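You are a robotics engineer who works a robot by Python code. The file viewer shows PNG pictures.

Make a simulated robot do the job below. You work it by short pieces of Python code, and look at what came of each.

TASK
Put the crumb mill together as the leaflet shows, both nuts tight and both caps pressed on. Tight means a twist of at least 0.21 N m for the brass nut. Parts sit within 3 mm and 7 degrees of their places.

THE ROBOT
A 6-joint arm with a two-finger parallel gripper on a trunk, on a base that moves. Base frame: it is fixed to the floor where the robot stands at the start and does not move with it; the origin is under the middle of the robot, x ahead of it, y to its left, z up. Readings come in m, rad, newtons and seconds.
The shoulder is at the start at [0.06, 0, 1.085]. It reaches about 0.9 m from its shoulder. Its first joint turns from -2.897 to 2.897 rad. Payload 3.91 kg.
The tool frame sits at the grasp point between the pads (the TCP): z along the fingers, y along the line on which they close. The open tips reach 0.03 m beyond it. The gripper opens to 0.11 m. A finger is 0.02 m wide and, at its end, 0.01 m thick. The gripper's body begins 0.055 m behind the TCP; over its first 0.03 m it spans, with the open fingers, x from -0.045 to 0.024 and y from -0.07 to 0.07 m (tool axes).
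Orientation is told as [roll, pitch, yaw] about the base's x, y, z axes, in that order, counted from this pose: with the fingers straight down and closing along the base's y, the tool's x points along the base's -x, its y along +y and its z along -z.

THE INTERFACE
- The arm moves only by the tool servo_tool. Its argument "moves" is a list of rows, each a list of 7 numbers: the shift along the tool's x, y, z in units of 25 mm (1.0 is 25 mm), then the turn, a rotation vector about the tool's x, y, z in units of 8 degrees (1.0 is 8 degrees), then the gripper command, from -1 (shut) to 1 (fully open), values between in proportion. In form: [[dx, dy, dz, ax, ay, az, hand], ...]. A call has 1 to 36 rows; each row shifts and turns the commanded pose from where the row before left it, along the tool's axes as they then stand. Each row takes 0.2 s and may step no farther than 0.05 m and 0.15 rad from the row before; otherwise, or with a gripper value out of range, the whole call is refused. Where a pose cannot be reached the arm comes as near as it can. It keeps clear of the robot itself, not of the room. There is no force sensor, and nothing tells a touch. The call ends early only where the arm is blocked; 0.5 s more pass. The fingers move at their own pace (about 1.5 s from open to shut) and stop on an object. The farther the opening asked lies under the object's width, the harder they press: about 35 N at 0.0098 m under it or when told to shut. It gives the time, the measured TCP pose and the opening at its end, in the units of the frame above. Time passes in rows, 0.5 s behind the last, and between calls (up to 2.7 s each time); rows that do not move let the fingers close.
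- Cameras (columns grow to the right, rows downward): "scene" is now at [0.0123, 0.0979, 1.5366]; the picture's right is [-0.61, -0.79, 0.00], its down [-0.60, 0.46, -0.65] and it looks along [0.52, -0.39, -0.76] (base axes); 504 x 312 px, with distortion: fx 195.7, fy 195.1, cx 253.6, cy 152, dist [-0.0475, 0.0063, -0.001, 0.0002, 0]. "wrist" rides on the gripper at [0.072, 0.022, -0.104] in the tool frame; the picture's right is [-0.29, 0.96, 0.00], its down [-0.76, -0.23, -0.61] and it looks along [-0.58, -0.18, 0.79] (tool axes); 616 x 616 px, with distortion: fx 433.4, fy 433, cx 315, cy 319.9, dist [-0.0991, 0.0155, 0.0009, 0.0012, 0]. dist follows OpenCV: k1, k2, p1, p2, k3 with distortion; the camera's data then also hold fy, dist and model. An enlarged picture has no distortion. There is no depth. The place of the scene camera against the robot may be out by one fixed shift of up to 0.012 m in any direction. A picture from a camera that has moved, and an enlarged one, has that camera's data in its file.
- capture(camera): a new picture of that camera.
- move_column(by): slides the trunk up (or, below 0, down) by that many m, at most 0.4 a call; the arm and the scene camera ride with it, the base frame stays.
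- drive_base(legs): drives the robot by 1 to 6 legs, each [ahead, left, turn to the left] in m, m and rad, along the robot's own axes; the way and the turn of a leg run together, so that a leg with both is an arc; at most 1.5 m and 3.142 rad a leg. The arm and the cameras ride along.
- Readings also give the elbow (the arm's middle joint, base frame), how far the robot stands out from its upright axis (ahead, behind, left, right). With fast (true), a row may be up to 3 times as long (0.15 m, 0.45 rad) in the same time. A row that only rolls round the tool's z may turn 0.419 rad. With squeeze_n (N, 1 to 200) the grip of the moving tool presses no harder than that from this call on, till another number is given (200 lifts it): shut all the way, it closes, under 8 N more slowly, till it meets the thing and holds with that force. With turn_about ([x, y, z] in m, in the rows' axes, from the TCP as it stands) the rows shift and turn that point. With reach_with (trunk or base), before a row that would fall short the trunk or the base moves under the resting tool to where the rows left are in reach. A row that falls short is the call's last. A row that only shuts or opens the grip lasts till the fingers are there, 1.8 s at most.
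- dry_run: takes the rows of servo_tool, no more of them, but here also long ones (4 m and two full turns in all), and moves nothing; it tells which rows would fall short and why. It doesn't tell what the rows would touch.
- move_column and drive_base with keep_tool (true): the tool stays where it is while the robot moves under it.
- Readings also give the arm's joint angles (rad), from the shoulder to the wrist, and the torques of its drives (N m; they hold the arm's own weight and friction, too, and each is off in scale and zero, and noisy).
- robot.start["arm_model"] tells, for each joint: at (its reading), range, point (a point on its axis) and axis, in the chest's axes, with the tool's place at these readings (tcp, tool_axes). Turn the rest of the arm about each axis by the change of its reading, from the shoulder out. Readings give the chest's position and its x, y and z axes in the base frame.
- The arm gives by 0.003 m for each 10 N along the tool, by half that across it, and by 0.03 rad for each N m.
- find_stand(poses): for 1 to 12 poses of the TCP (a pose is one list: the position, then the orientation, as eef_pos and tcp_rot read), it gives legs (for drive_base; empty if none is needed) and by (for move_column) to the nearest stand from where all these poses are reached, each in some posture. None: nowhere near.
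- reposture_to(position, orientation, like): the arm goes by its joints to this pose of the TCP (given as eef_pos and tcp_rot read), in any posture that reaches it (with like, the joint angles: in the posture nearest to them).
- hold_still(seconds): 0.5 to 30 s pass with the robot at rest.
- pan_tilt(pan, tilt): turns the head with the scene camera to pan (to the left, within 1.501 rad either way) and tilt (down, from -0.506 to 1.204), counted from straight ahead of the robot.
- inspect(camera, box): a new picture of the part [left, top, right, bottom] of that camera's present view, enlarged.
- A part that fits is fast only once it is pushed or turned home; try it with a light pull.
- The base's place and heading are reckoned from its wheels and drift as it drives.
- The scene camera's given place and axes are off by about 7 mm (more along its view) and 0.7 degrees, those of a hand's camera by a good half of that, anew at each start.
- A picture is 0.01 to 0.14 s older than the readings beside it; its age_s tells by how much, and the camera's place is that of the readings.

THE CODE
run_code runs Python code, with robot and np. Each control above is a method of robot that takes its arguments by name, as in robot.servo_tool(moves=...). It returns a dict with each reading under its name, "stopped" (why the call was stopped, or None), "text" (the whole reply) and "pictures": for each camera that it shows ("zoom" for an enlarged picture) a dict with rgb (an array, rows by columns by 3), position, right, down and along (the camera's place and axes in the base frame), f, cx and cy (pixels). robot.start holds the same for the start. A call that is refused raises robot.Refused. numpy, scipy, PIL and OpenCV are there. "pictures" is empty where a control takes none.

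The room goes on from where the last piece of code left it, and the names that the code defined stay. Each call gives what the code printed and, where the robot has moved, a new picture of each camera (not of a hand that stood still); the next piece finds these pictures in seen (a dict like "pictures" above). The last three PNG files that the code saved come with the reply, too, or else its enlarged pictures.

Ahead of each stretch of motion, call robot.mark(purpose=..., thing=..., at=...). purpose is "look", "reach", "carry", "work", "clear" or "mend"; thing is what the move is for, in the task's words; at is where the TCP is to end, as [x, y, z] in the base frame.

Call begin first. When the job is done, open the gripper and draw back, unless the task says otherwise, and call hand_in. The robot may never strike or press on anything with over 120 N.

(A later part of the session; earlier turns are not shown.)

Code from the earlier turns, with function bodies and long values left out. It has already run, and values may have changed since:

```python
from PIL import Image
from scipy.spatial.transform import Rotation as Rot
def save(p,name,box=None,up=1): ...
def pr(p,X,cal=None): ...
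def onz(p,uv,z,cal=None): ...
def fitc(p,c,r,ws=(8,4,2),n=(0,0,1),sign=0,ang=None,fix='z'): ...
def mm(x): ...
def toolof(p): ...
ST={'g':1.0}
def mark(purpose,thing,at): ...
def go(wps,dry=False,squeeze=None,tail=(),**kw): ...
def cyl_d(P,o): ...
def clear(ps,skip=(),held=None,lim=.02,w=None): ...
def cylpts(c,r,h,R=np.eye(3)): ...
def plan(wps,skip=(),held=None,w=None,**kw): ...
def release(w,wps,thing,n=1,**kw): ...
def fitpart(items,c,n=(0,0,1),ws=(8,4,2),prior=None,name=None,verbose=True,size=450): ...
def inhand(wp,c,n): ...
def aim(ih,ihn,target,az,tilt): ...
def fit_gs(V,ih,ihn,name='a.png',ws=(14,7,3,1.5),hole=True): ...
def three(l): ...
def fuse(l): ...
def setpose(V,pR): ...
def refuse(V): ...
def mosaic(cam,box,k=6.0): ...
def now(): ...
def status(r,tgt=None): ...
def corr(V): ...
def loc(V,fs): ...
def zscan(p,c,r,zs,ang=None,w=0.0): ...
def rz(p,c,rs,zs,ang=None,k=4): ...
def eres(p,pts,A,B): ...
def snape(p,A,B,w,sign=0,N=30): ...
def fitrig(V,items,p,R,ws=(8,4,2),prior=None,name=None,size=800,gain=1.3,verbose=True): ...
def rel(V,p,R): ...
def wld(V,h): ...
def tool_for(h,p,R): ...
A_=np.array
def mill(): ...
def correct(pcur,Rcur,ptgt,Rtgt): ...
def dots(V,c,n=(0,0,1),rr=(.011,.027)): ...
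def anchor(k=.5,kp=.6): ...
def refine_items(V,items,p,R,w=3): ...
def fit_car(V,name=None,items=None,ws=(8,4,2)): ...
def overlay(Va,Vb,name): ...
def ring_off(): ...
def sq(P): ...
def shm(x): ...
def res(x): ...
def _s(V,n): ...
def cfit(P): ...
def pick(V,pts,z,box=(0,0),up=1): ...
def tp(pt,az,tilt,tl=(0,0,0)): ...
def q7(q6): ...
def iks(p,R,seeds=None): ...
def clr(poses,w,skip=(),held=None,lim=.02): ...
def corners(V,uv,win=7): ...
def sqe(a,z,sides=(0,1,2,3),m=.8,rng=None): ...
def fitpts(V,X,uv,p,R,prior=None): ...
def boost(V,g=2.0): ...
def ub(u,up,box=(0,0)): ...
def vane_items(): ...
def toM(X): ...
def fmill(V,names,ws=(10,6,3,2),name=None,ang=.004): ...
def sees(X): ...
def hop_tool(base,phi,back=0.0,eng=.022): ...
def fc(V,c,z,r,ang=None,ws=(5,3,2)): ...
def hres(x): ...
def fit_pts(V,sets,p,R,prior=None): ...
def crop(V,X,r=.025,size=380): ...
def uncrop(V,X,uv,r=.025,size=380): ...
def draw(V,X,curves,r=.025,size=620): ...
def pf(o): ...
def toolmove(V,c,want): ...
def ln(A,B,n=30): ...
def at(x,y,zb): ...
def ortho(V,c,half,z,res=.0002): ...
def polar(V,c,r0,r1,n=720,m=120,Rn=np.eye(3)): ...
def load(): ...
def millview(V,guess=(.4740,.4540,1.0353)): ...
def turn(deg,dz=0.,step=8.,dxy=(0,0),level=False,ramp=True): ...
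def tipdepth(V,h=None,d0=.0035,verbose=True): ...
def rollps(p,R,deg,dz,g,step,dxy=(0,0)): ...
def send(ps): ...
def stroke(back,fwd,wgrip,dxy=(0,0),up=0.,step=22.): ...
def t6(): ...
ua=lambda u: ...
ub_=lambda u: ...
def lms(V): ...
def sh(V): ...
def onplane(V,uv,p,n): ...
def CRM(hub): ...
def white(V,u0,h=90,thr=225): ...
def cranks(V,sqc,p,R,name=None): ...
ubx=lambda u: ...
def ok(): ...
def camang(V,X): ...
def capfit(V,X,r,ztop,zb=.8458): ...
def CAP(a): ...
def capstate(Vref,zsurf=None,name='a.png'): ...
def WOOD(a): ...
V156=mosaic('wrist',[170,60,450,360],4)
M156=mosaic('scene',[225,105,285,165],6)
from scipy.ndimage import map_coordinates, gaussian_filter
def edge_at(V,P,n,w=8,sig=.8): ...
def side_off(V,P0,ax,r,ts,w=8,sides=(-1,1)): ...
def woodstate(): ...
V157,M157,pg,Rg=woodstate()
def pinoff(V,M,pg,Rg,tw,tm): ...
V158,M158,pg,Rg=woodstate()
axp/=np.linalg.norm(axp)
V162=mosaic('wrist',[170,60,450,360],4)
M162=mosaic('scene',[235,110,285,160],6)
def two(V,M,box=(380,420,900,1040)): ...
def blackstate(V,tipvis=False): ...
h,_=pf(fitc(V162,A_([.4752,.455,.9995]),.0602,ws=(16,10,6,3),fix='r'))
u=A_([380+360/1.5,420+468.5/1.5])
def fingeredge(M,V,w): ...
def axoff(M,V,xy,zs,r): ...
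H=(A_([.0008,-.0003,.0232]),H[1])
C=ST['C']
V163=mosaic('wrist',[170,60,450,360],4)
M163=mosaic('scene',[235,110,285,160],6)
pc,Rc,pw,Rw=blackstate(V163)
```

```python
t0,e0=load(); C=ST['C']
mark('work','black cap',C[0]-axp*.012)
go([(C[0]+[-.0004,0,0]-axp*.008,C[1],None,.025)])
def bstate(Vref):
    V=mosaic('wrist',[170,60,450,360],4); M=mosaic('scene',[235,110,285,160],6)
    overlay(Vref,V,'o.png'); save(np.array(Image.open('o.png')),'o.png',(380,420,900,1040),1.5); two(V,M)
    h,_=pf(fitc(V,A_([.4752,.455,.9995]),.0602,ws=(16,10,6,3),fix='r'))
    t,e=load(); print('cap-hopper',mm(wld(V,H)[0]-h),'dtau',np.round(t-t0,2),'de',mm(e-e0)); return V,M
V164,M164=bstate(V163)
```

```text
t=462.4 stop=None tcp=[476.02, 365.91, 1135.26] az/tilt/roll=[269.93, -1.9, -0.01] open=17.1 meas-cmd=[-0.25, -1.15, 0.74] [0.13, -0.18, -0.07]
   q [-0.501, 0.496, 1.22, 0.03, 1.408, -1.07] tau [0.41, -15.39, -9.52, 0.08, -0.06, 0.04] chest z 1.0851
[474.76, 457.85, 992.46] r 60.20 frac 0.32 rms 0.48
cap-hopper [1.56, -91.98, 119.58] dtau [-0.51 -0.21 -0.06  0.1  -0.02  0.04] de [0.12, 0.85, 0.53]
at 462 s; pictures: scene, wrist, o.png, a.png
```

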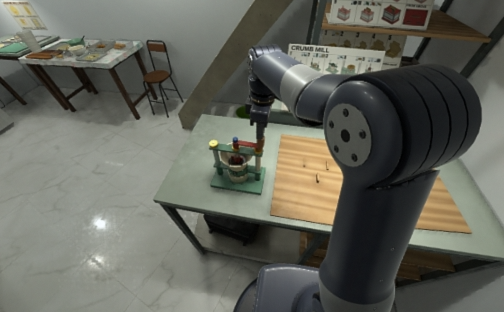

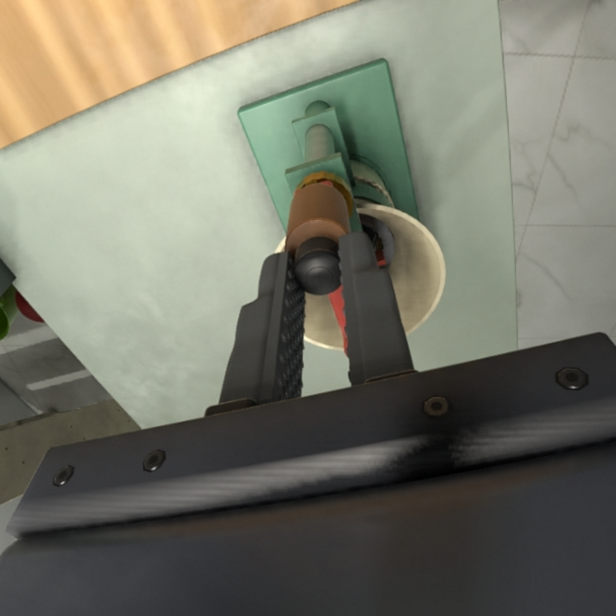

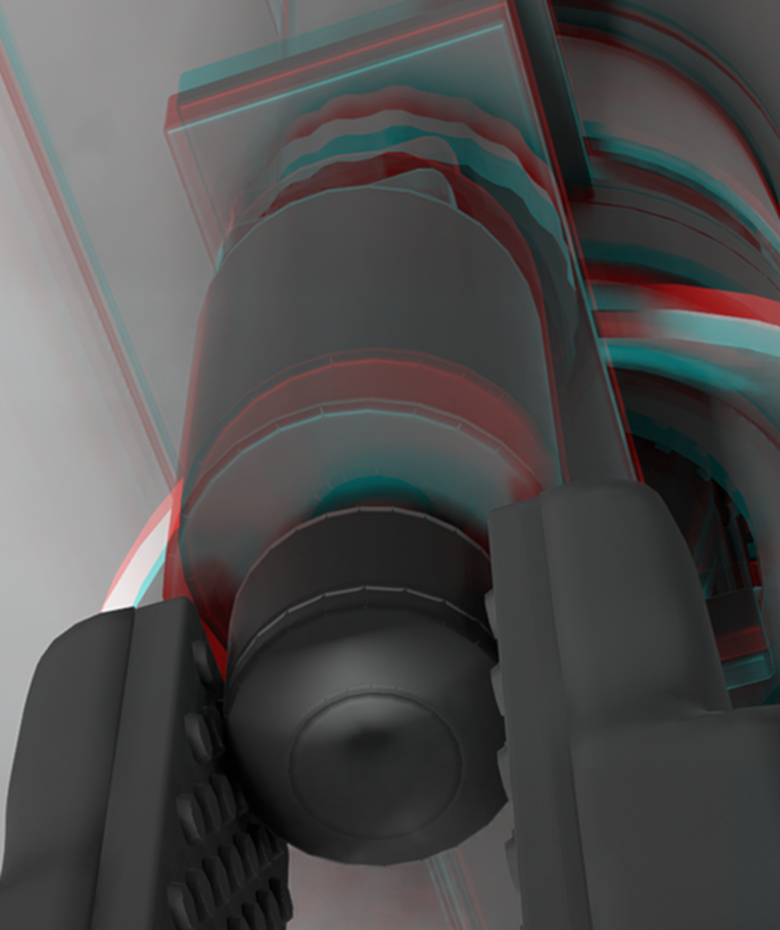

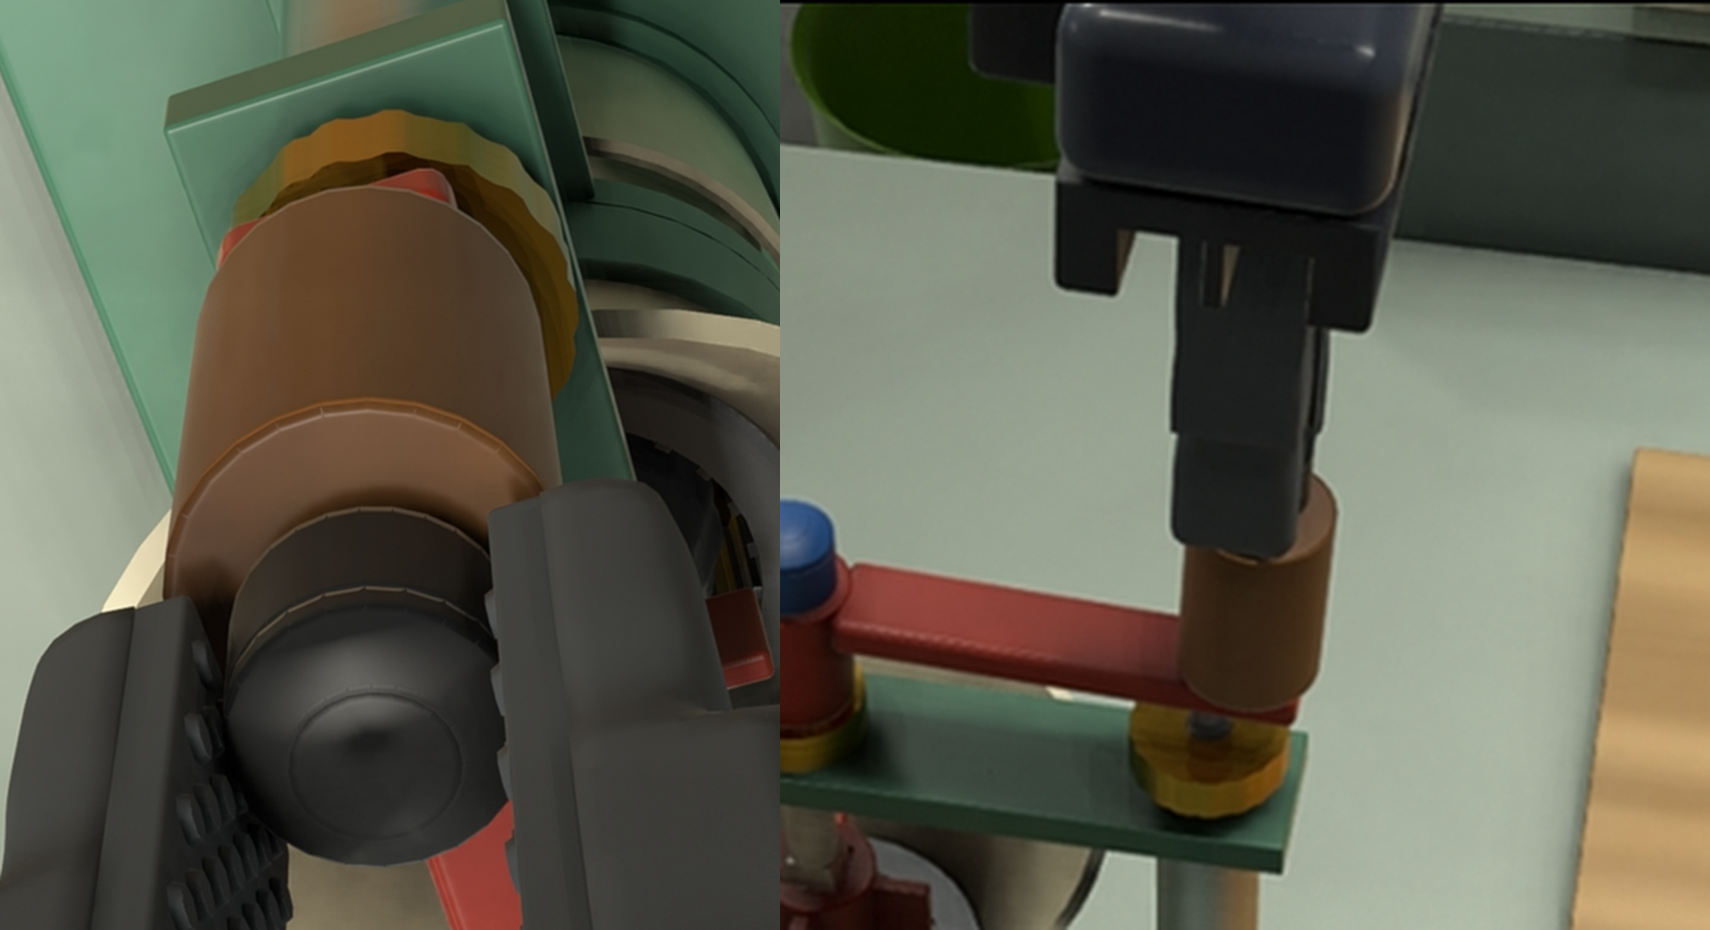

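```python
C=ST['C']
go([(C[0]+[0,-.0003,0]-axp*.0075,C[1],None,.025)])
V165,M165=bstate(V164)
overlay(M164,M165,'m.png'); Image.open('m.png').resize((900,900),Image.LANCZOS).save('m.png')
```

```text
t=463.1 stop=None tcp=[475.61, 364.7, 1130.82] az/tilt/roll=[269.99, -1.9, -0.09] open=17.1 meas-cmd=[-0.64, -2.29, 3.81] [0.12, -0.26, -0.01]
   q [-0.501, 0.499, 1.234, 0.028, 1.391, -1.072] tau [0.27, -12.83, -7.57, 0.45, -0.26, -0.02] chest z 1.0853
[474.36, 457.99, 993.41] r 60.20 frac 0.35 rms 0.51
cap-hopper [1.59, -93.32, 114.2] dtau [-0.65  2.35  1.89  0.47 -0.22 -0.02] de [-0.27, -0.29, 3.59]
at 463 s; pictures: scene, wrist, o.png, a.png, m.png
```

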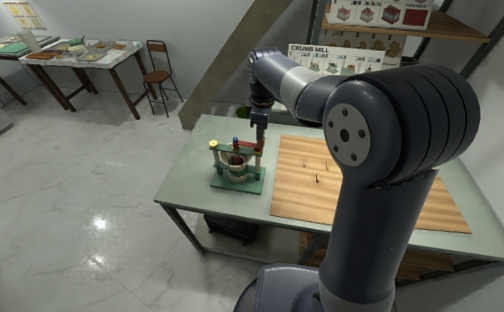

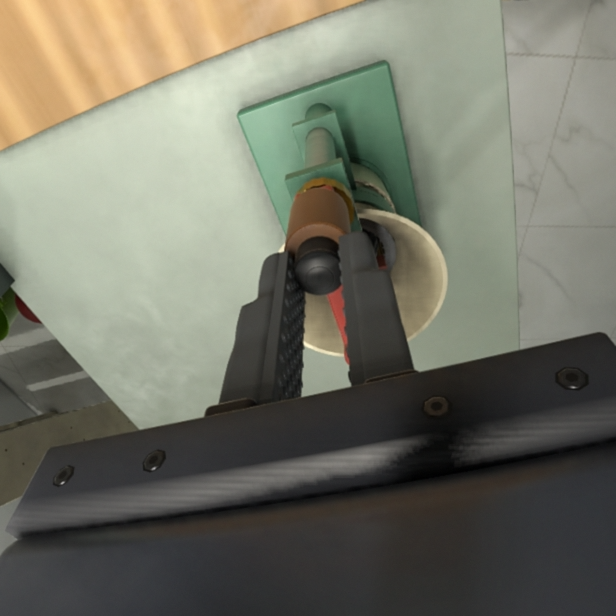

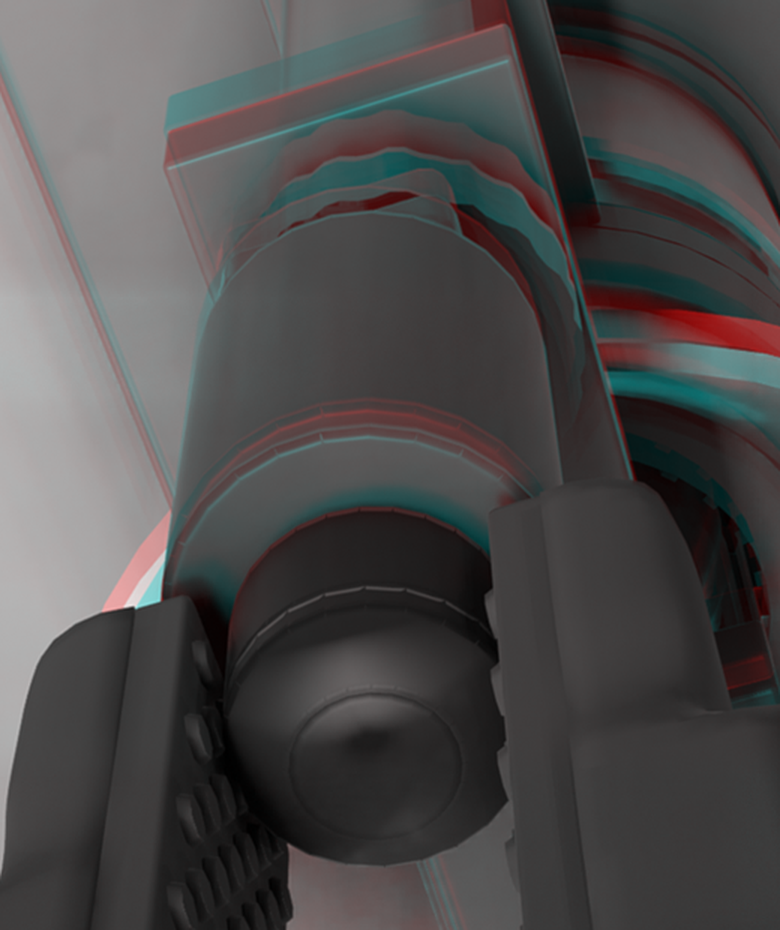

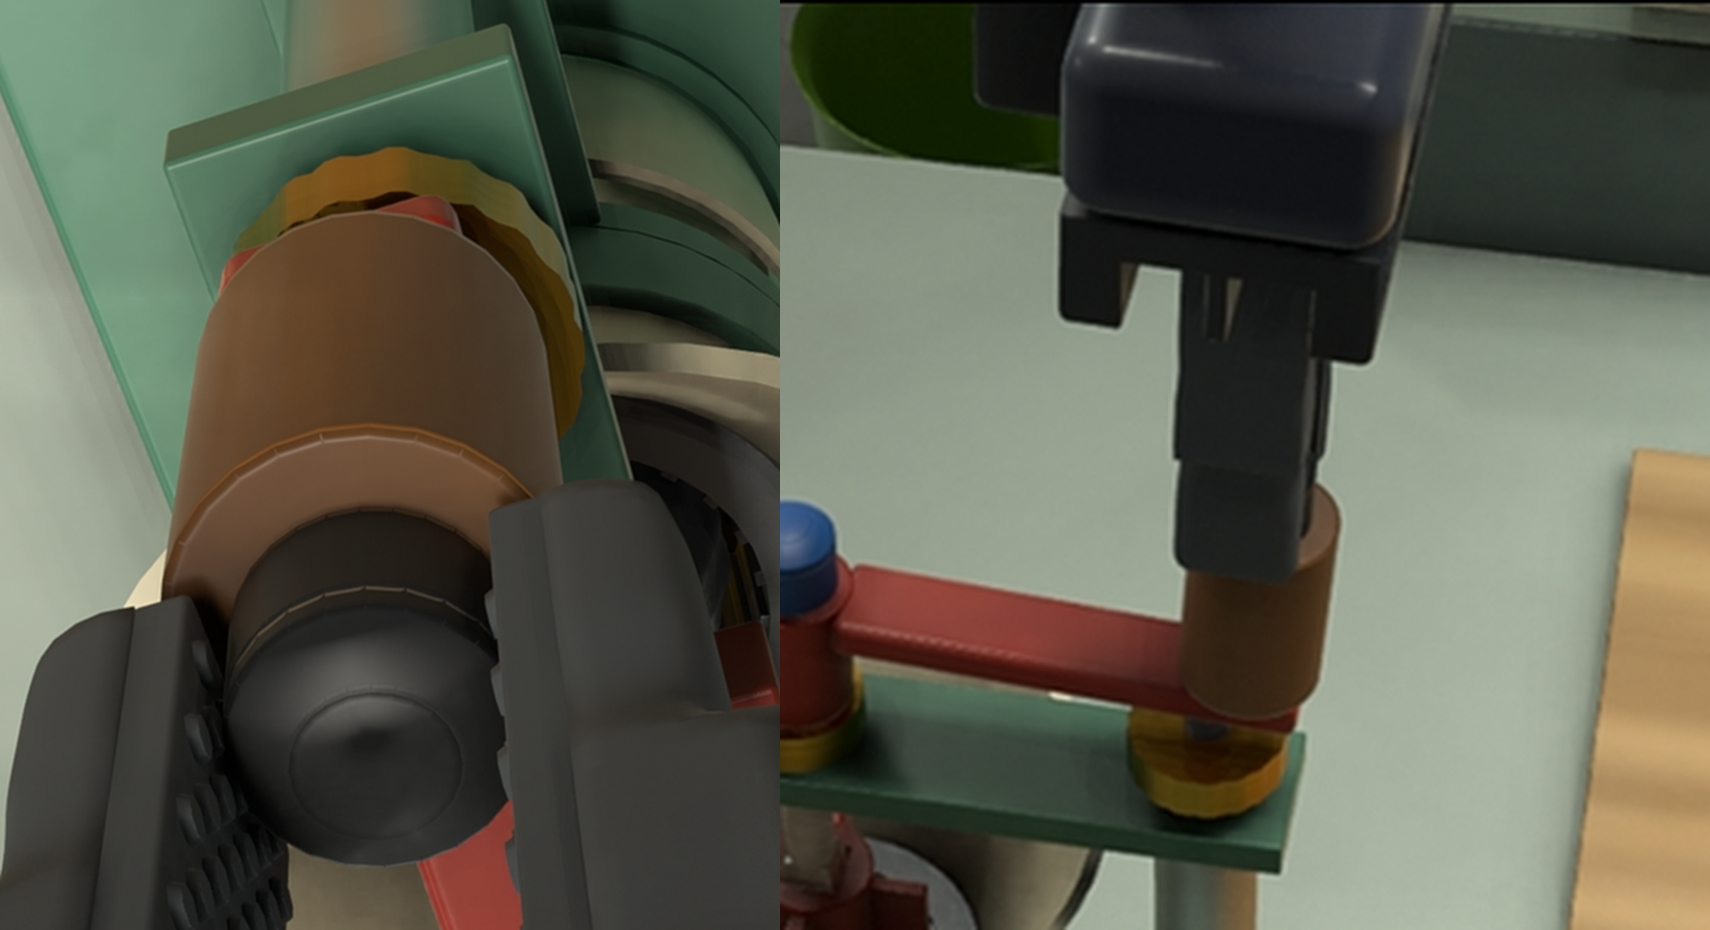

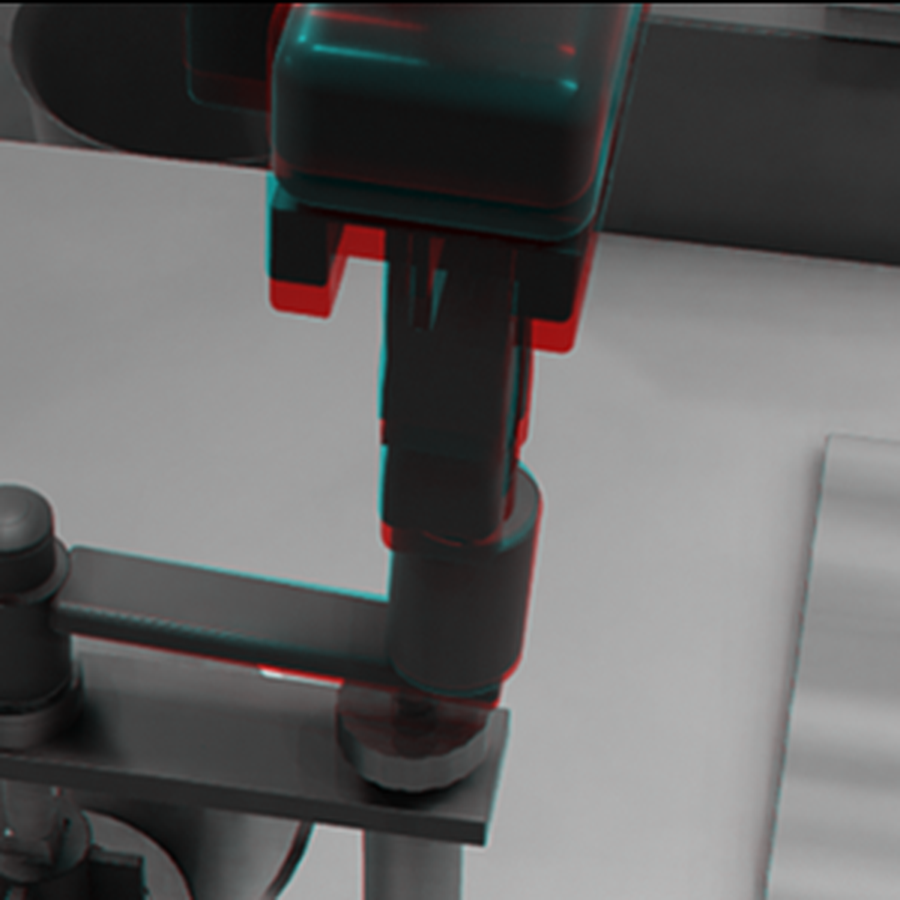

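```python
def gapof(V):
    c0,R0=wld(V,H); a=camang(V,c0)
    pc,Rc=fitrig(V,CAP(a),c0,R0,ws=(10,6,4,2),prior=[.002]*3+[.005]*3,verbose=False)[:2]
    cb=pc-Rc[:,2]*.01185; best=[]
    # near rim of the grip's top, taken as coaxial with the cap
    ts=np.arange(-.001,.013,.0001); e=A_([np.cos(np.radians(a)),np.sin(np.radians(a)),0])
    U=A_([pr(V,cb-Rc[:,2]*t+Rc@e*.01295)[0] for t in ts]); im=V['rgb'].astype(float)
    prof=np.stack([map_coordinates(im[...,k],[U[:,1],U[:,0]],order=1) for k in range(3)],1); g=np.linalg.norm(np.gradient(gaussian_filter(prof,(1.5,0)),axis=0),axis=1)
    from scipy.signal import find_peaks
    k,_=find_peaks(g,height=g.max()*.3); print('cap in hand',mm(rel(V,pc,Rc)[0]),'edges at mm under the cap rim',np.round(ts[k]*1000,1),np.round(g[k],1))
for V in (V163,V164,V165): gapof(V)
```

```text
cap in hand [0.17, -0.52, 24.31] edges at mm under the cap rim [12.7] [8.]
cap in hand [1.25, -0.19, 22.68] edges at mm under the cap rim [4.3 4.9 6.  6.6] [ 6.8 12.6  6.1  7.3]
cap in hand [1.28, -0.16, 22.65] edges at mm under the cap rim [0.6 1.2 2.3 2.9] [ 7.4 13.1  5.9  6.9]
at 463 s; pictures: none, as the robot has not moved
```

```python
C=ST['C']
go([(C[0]+[0,-.0010,0]-axp*.0045,C[1],None,.025)])
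V166,M166=bstate(V165); gapof(V166)
overlay(M164,M166,'m.png'); Image.open('m.png').resize((900,900),Image.LANCZOS).save('m.png')
```

```text
t=463.7 stop=None tcp=[475.57, 365.15, 1128.94] az/tilt/roll=[269.98, -1.93, -0.29] open=17.1 meas-cmd=[-0.66, -0.98, 6.43] [0.16, -0.46, -0.02]
   q [-0.499, 0.499, 1.237, 0.028, 1.384, -1.073] tau [0.21, -9.72, -4.7, 0.59, -0.42, -0.04] chest z 1.0852
[475.07, 455.56, 998.83] r 60.20 frac 0.56 rms 0.30
cap-hopper [0.91, -90.43, 106.9] dtau [-0.71  5.46  4.76  0.61 -0.38 -0.04] de [-0.29, 1.02, 6.21]
cap in hand [0.14, -0.54, 24.33] edges at mm under the cap rim [1.4 2.  3.2 3.7] [ 7.1 13.   5.7  7.4]
at 464 s; pictures: scene, wrist, o.png, a.png, m.png
```

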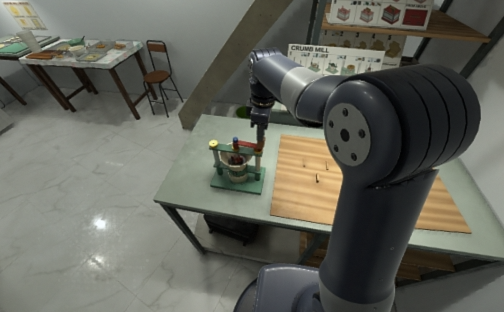

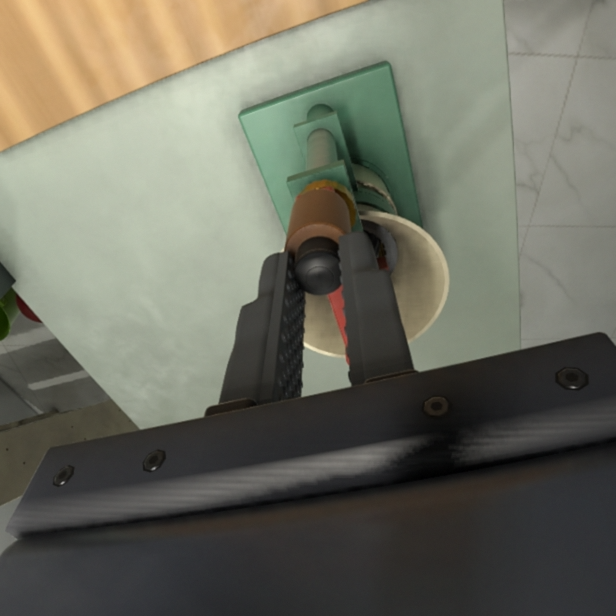

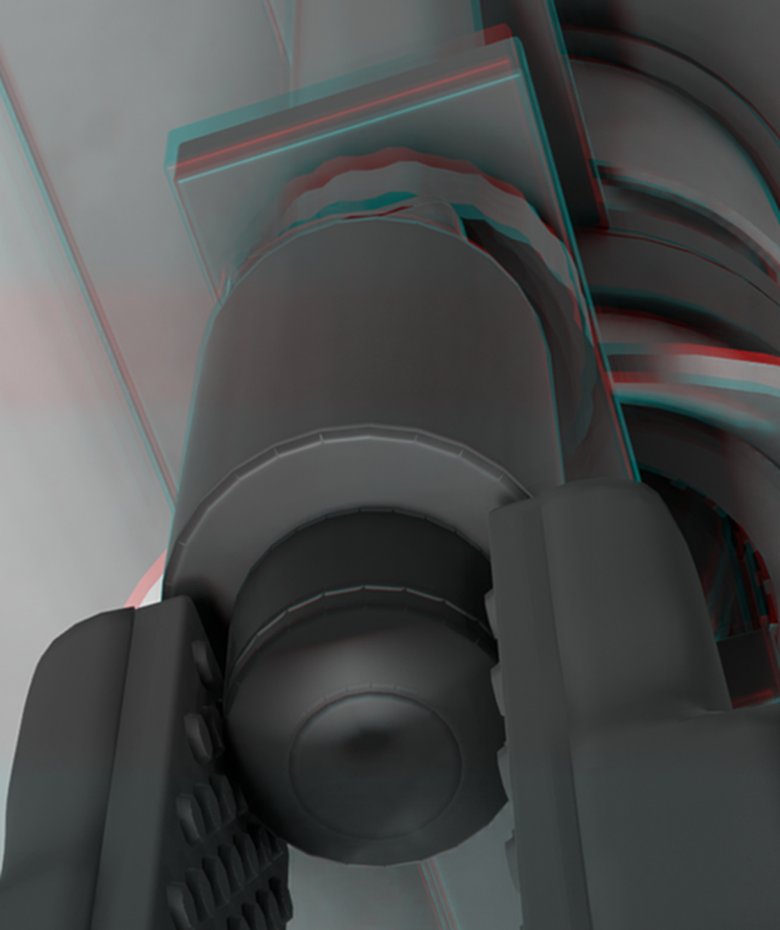

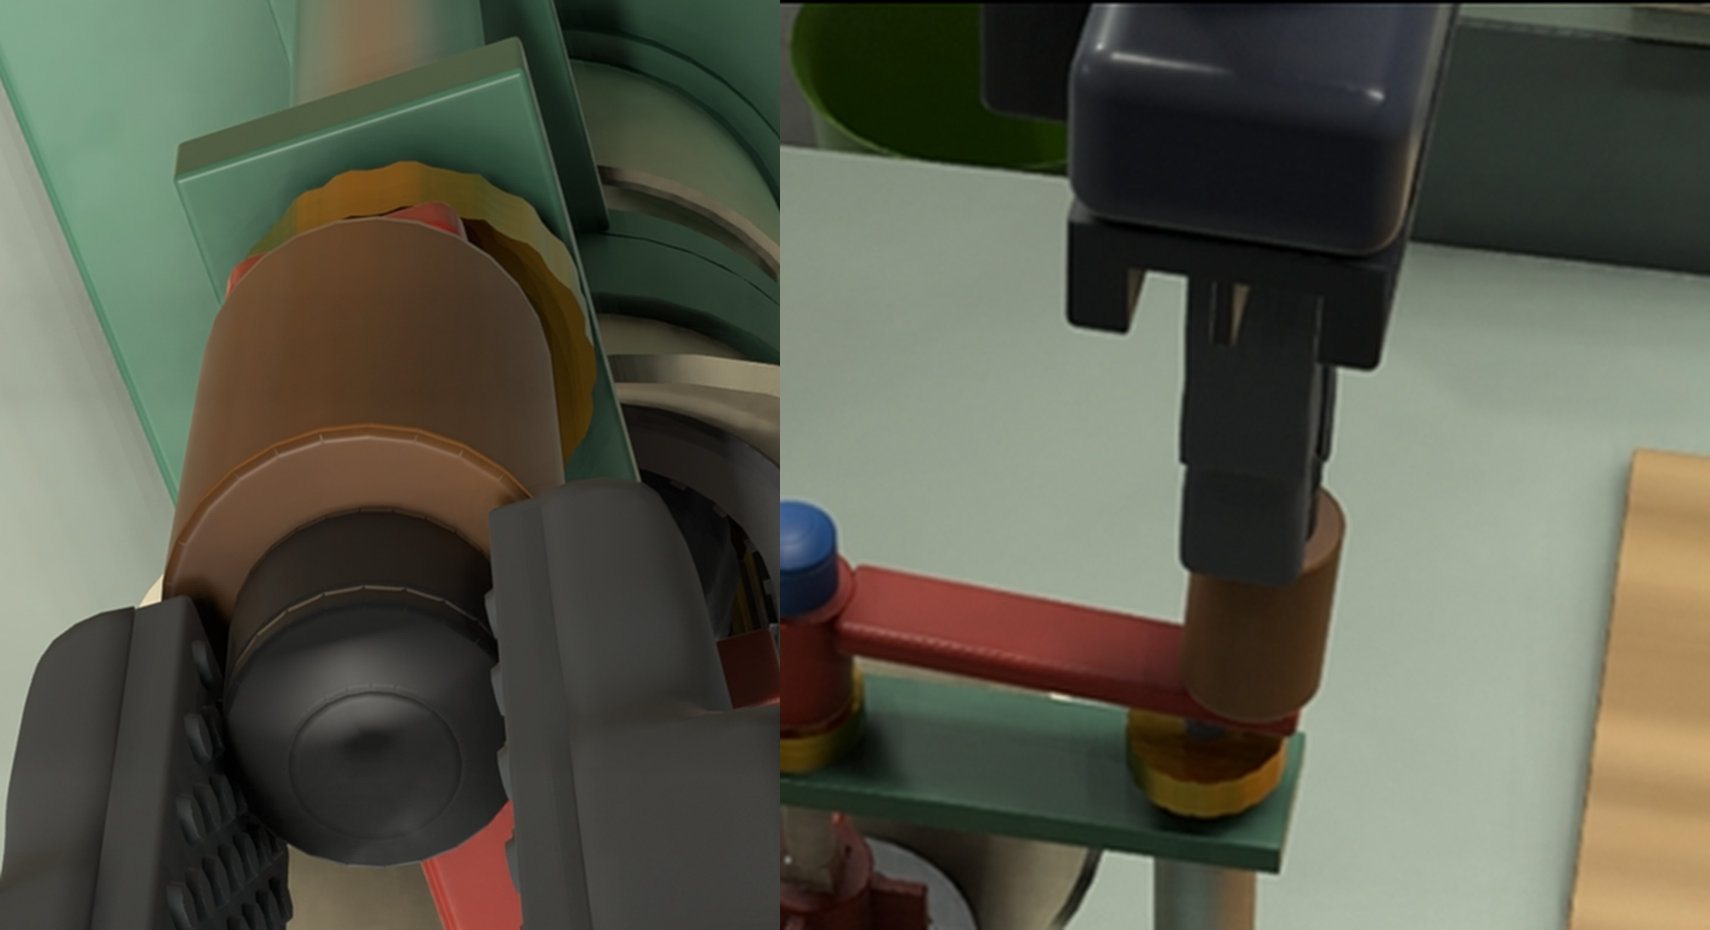

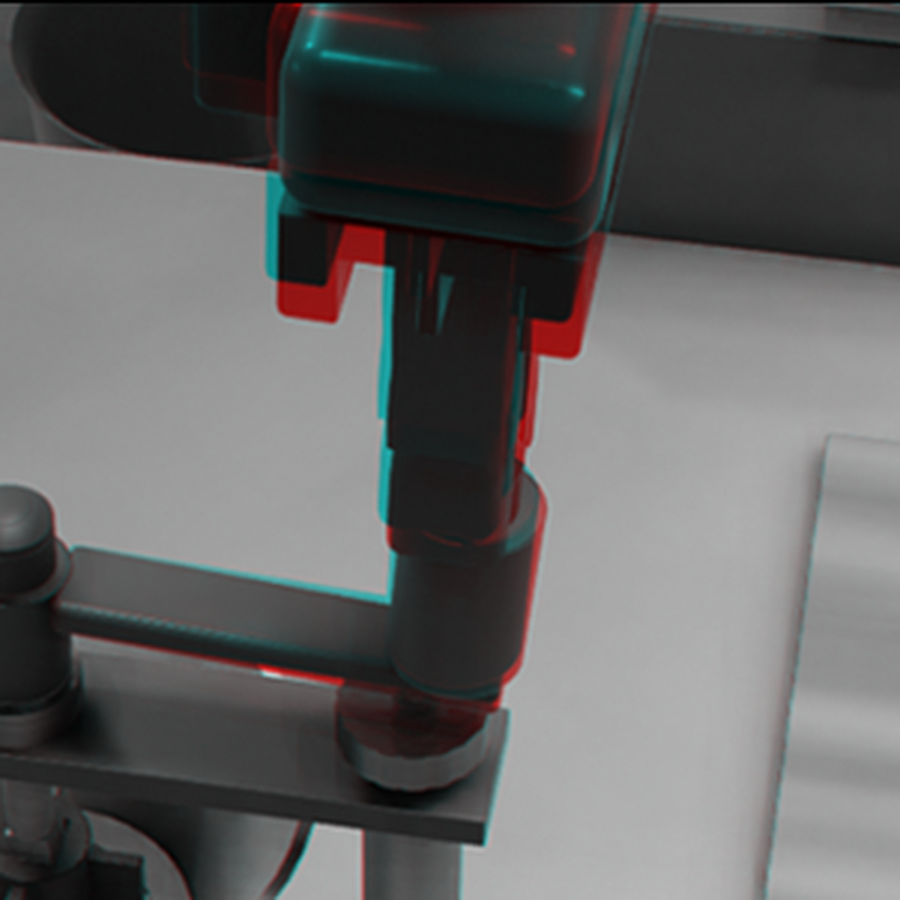

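```python
C=ST['C']
go([(C[0]+[0,.0006,0]+axp*.0122,C[1],None,.03)])
V167,M167=bstate(V166); gapof(V167)
overlay(M163,M167,'m.png'); Image.open('m.png').resize((900,900),Image.LANCZOS).save('m.png')
```

```text
t=464.7 stop=None tcp=[475.19, 366.34, 1134.08] az/tilt/roll=[269.95, -1.73, 0.02] open=17.1 meas-cmd=[-1.08, -0.01, -0.63] [-0.04, -0.15, -0.05]
   q [-0.501, 0.496, 1.223, 0.028, 1.407, -1.07] tau [1.14, -16.17, -10.29, -0.27, 0.21, -0.02] chest z 1.0839
[474.95, 454.93, 998.6] r 60.20 frac 0.53 rms 0.22
cap-hopper [0.53, -88.69, 112.27] dtau [ 0.22 -0.99 -0.83 -0.25  0.25 -0.02] de [-0.71, 1.99, -0.85]
cap in hand [0.13, -0.55, 24.34] edges at mm under the cap rim [1.1 1.7 2.8 3.4] [ 6.4 11.6  5.9  6.9]
at 465 s; pictures: scene, wrist, o.png, a.png, m.png
```

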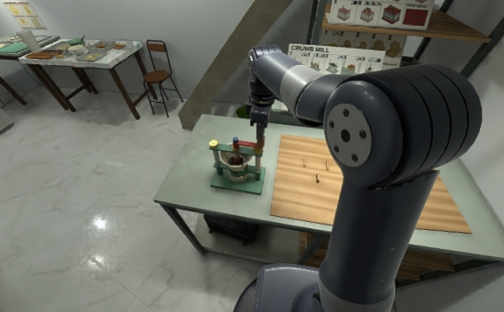

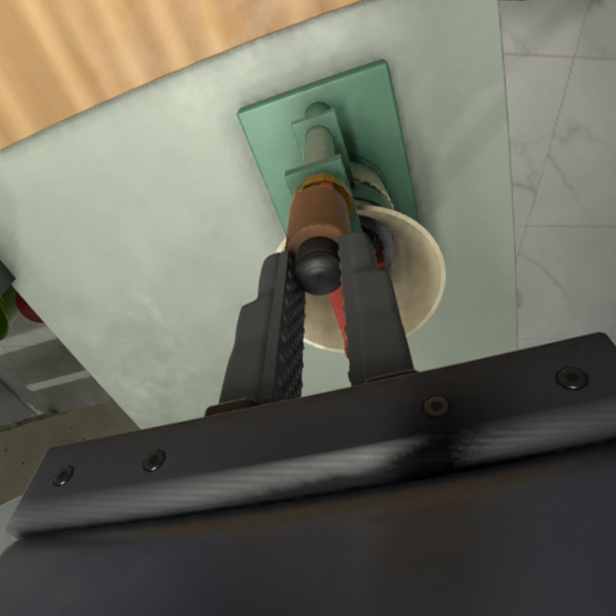

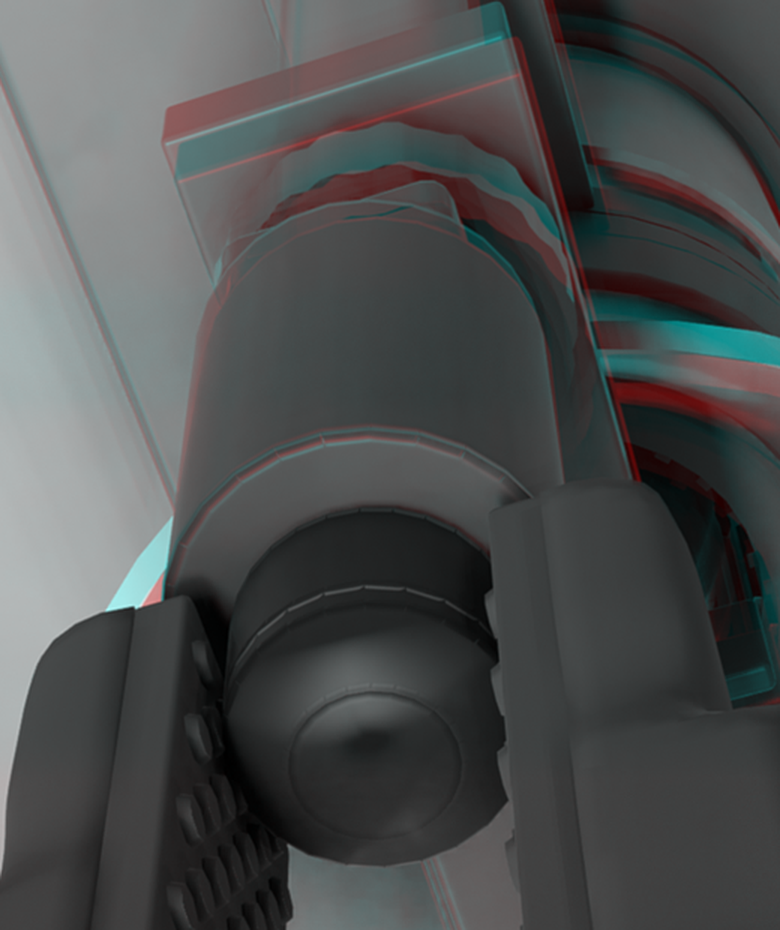

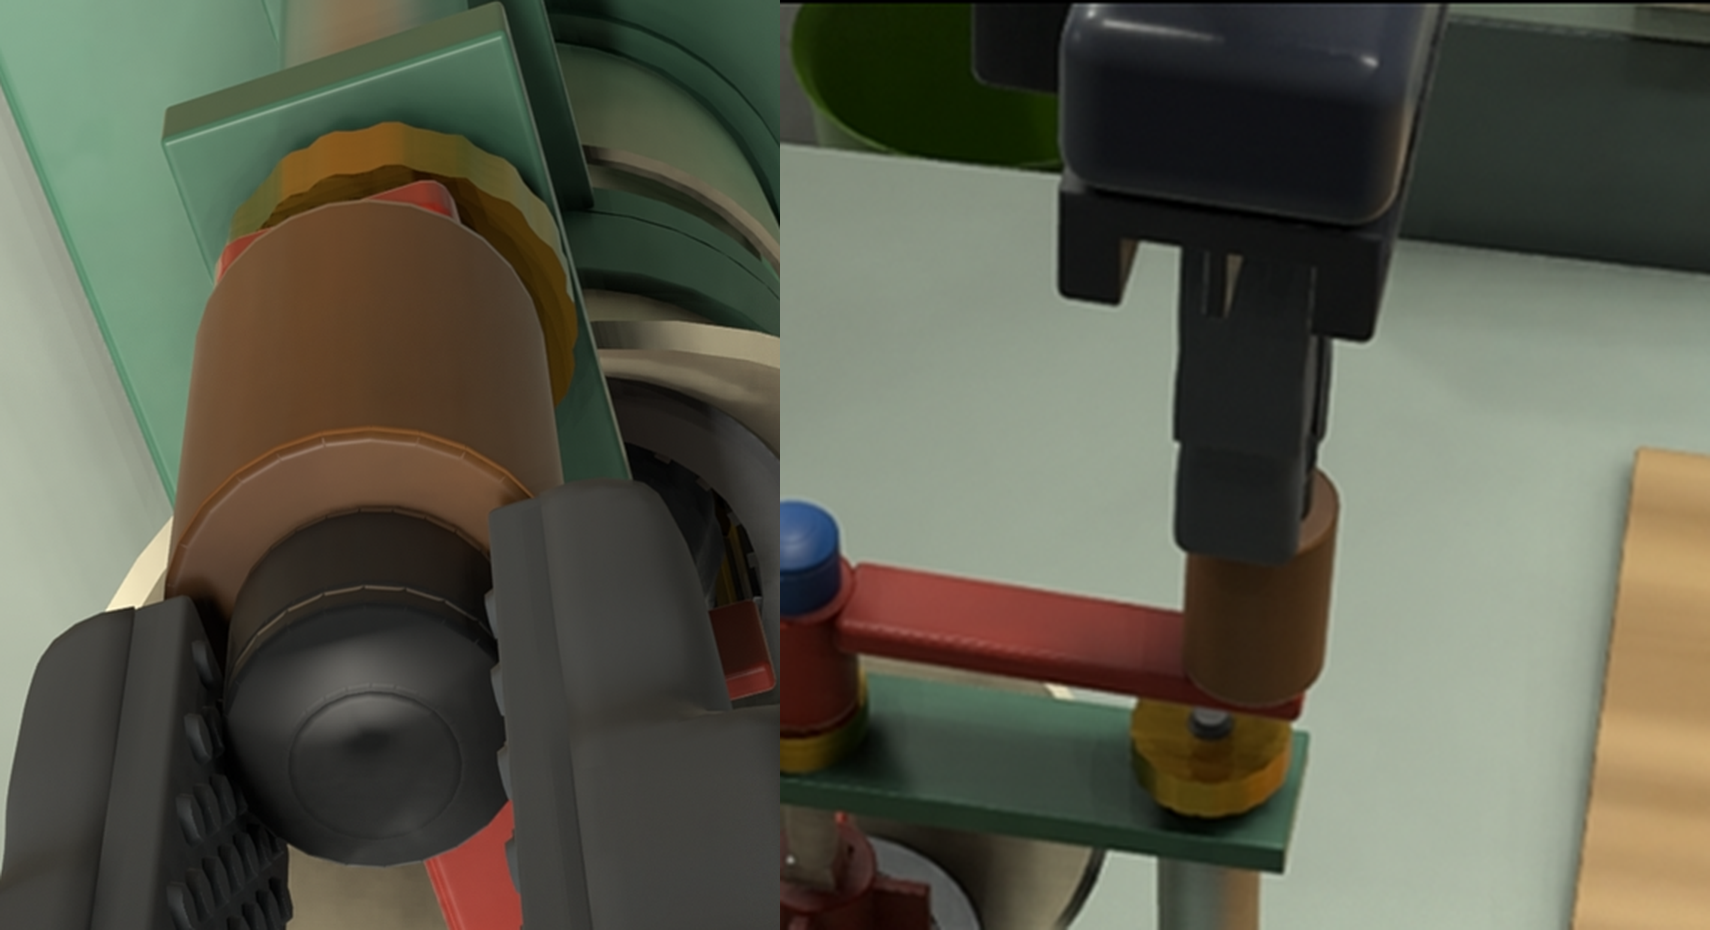

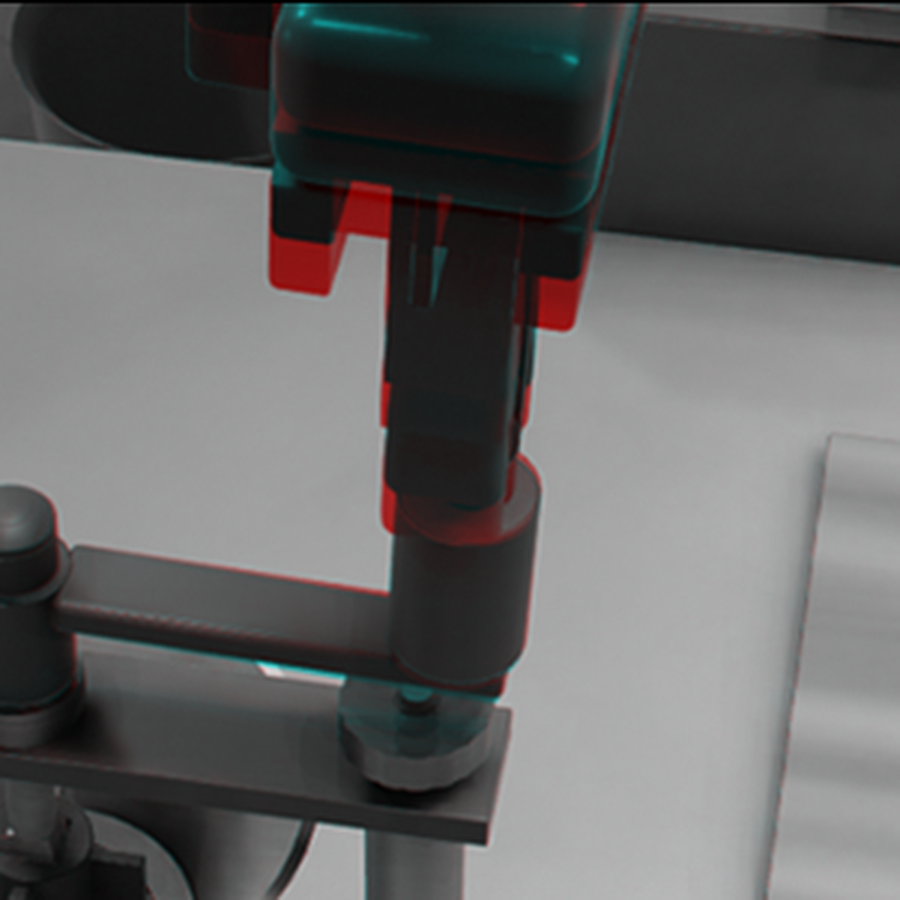

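```python
def vedge(M,P,w=10):
    n=pr(M,P+[0,0,.001])[0]-pr(M,P)[0]; k=np.linalg.norm(n); e=edge_at(M,P,n/k,w,sig=.6); return e[0]/k,e[1]
def woodz(M,V,ztop,w):
    p,R=toolof(V); c=p+R@A_([.0008,-.0003,ztop]); a=np.radians(camang(M,c))
    far=[vedge(M,c+.01295*A_([np.cos(a+np.radians(t)),np.sin(a+np.radians(t)),0])) for t in (118,124,130)]
    cb=p+R@A_([.0008,-.0003,ztop+.03775])
    low=[vedge(M,cb+.01295*A_([np.cos(a+np.radians(t)),np.sin(a+np.radians(t)),0])) for t in (35,45,55)]
    fin=[vedge(M,p+R@A_([x,w/2+.006,.030]),16) for x in (-.006,-.003,0)]
    rail=[vedge(M,p+R@A_([x,.045,-.055]),16) for x in (-.02,.018)]
    print('far rim',np.round(far,1).tolist(),'low rim',np.round(low,1).tolist(),'tip',np.round(fin,1).tolist())
woodz(M156,V156,.0063,.025); woodz(M157,V157,.0063,.025); woodz(M158,V158,.0063,.025)
for M,V in ((M163,V163),): woodz(M,V,.046,.0171)
for M,V in ((M164,V164),): woodz(M,V,.038,.0171)
for M,V in ((M165,V165),(M166,V166),(M167,V167)): woodz(M,V,.035,.0171)
ims=[Image.fromarray(M['rgb']).crop((110,130,200,250)).resize((630,840),Image.LANCZOS) for M in (M164,M166,M167)]
im=Image.new('RGB',(1890,840))
for i,q in enumerate(ims): im.paste(Image.fromarray((255*(np.array(q)/255.)**.6).astype(np.uint8)),(630*i,0))
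im.save('m.png')
```

```text
far rim [[2.5, 15.9], [2.1, 14.1], [2.8, 28.0]] low rim [[2.2, 92.9], [2.1, 88.0], [1.9, 76.4]] tip [[-2.8, 98.2], [-4.8, 99.5], [-5.6, 117.2]]
far rim [[2.0, 18.6], [1.9, 18.7], [1.9, 33.5]] low rim [[1.2, 99.2], [0.9, 87.1], [0.7, 84.8]] tip [[-3.6, 106.3], [-5.6, 103.9], [-6.3, 45.6]]
far rim [[3.3, 46.2], [3.3, 11.1], [3.4, 29.5]] low rim [[2.7, 99.0], [2.5, 94.3], [2.2, 79.7]] tip [[-2.2, 105.7], [-3.9, 106.9], [-4.7, 37.9]]
far rim [[-0.1, 53.2], [-0.2, 58.4], [-0.3, 65.5]] low rim [[-5.9, 81.4], [0.2, 62.8], [0.2, 74.0]] tip [[-4.0, 10.9], [-9.4, 7.0], [-5.4, 15.7]]
far rim [[0.5, 64.2], [0.4, 68.9], [0.3, 78.8]] low rim [[-6.6, 42.1], [-6.9, 51.8], [-1.1, 78.3]] tip [[-4.7, 6.9], [-6.0, 22.3], [-5.6, 26.6]]
far rim [[0.3, 66.8], [0.1, 70.7], [0.1, 70.4]] low rim [[-6.3, 47.7], [-0.2, 70.5], [-0.0, 72.2]] tip [[-5.6, 7.0], [-6.0, 7.2], [-6.0, 7.4]]
far rim [[2.7, 80.1], [2.1, 44.3], [0.4, 13.9]] low rim [[-6.0, 58.3], [-0.2, 20.6], [-0.9, 83.2]] tip [[-4.5, 10.4], [-4.9, 6.9], [-4.9, 7.1]]
far rim [[1.4, 72.6], [1.1, 78.4], [0.7, 39.4]] low rim [[-6.2, 41.4], [-7.2, 83.6], [-1.4, 62.9]] tip [[-4.6, 8.8], [-4.9, 6.8], [-4.8, 7.9]]
at 465 s; pictures: m.png
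```

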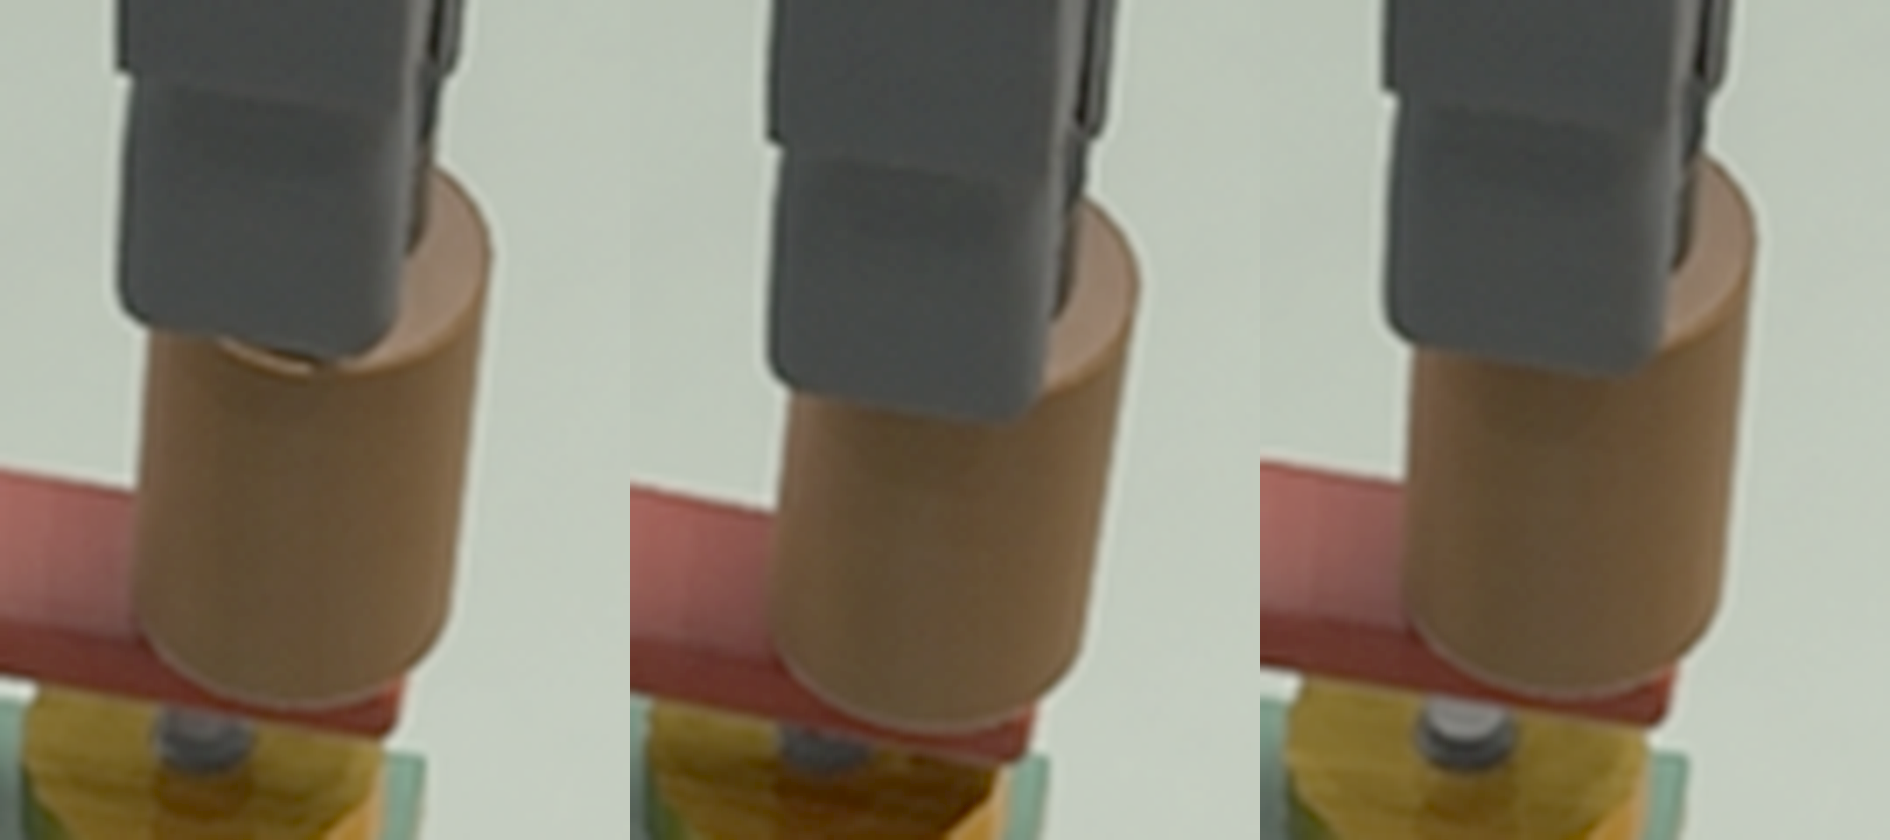

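```python
C=ST['C']
go([(C[0]+axp*.003+[0,.0003,0],C[1],None,.03)])
V168,M168=bstate(V167); gapof(V168)
overlay(M163,M168,'m.png'); Image.open('m.png').resize((900,900),Image.LANCZOS).save('m.png')
```

```text
t=465.2 stop=None tcp=[475.62, 366.3, 1136.01] az/tilt/roll=[270.05, -1.83, 0.07] open=17.1 meas-cmd=[-0.65, -0.26, -1.7] [0.05, -0.1, 0.05]
   q [-0.499, 0.494, 1.22, 0.03, 1.412, -1.073] tau [2.74, -17.6, -11.23, -0.64, 0.44, -0.03] chest z 1.084
[473.91, 460.08, 991.4] r 60.20 frac 0.31 rms 0.56
cap-hopper [1.98, -93.84, 121.4] dtau [ 1.82 -2.42 -1.77 -0.62  0.48 -0.03] de [-0.28, 1.74, -1.91]
cap in hand [0.19, -0.53, 24.26] edges at mm under the cap rim [1.1 1.7 2.7 3.3] [ 6.3 11.1  5.7  6.6]
at 465 s; pictures: scene, wrist, o.png, a.png, m.png
```

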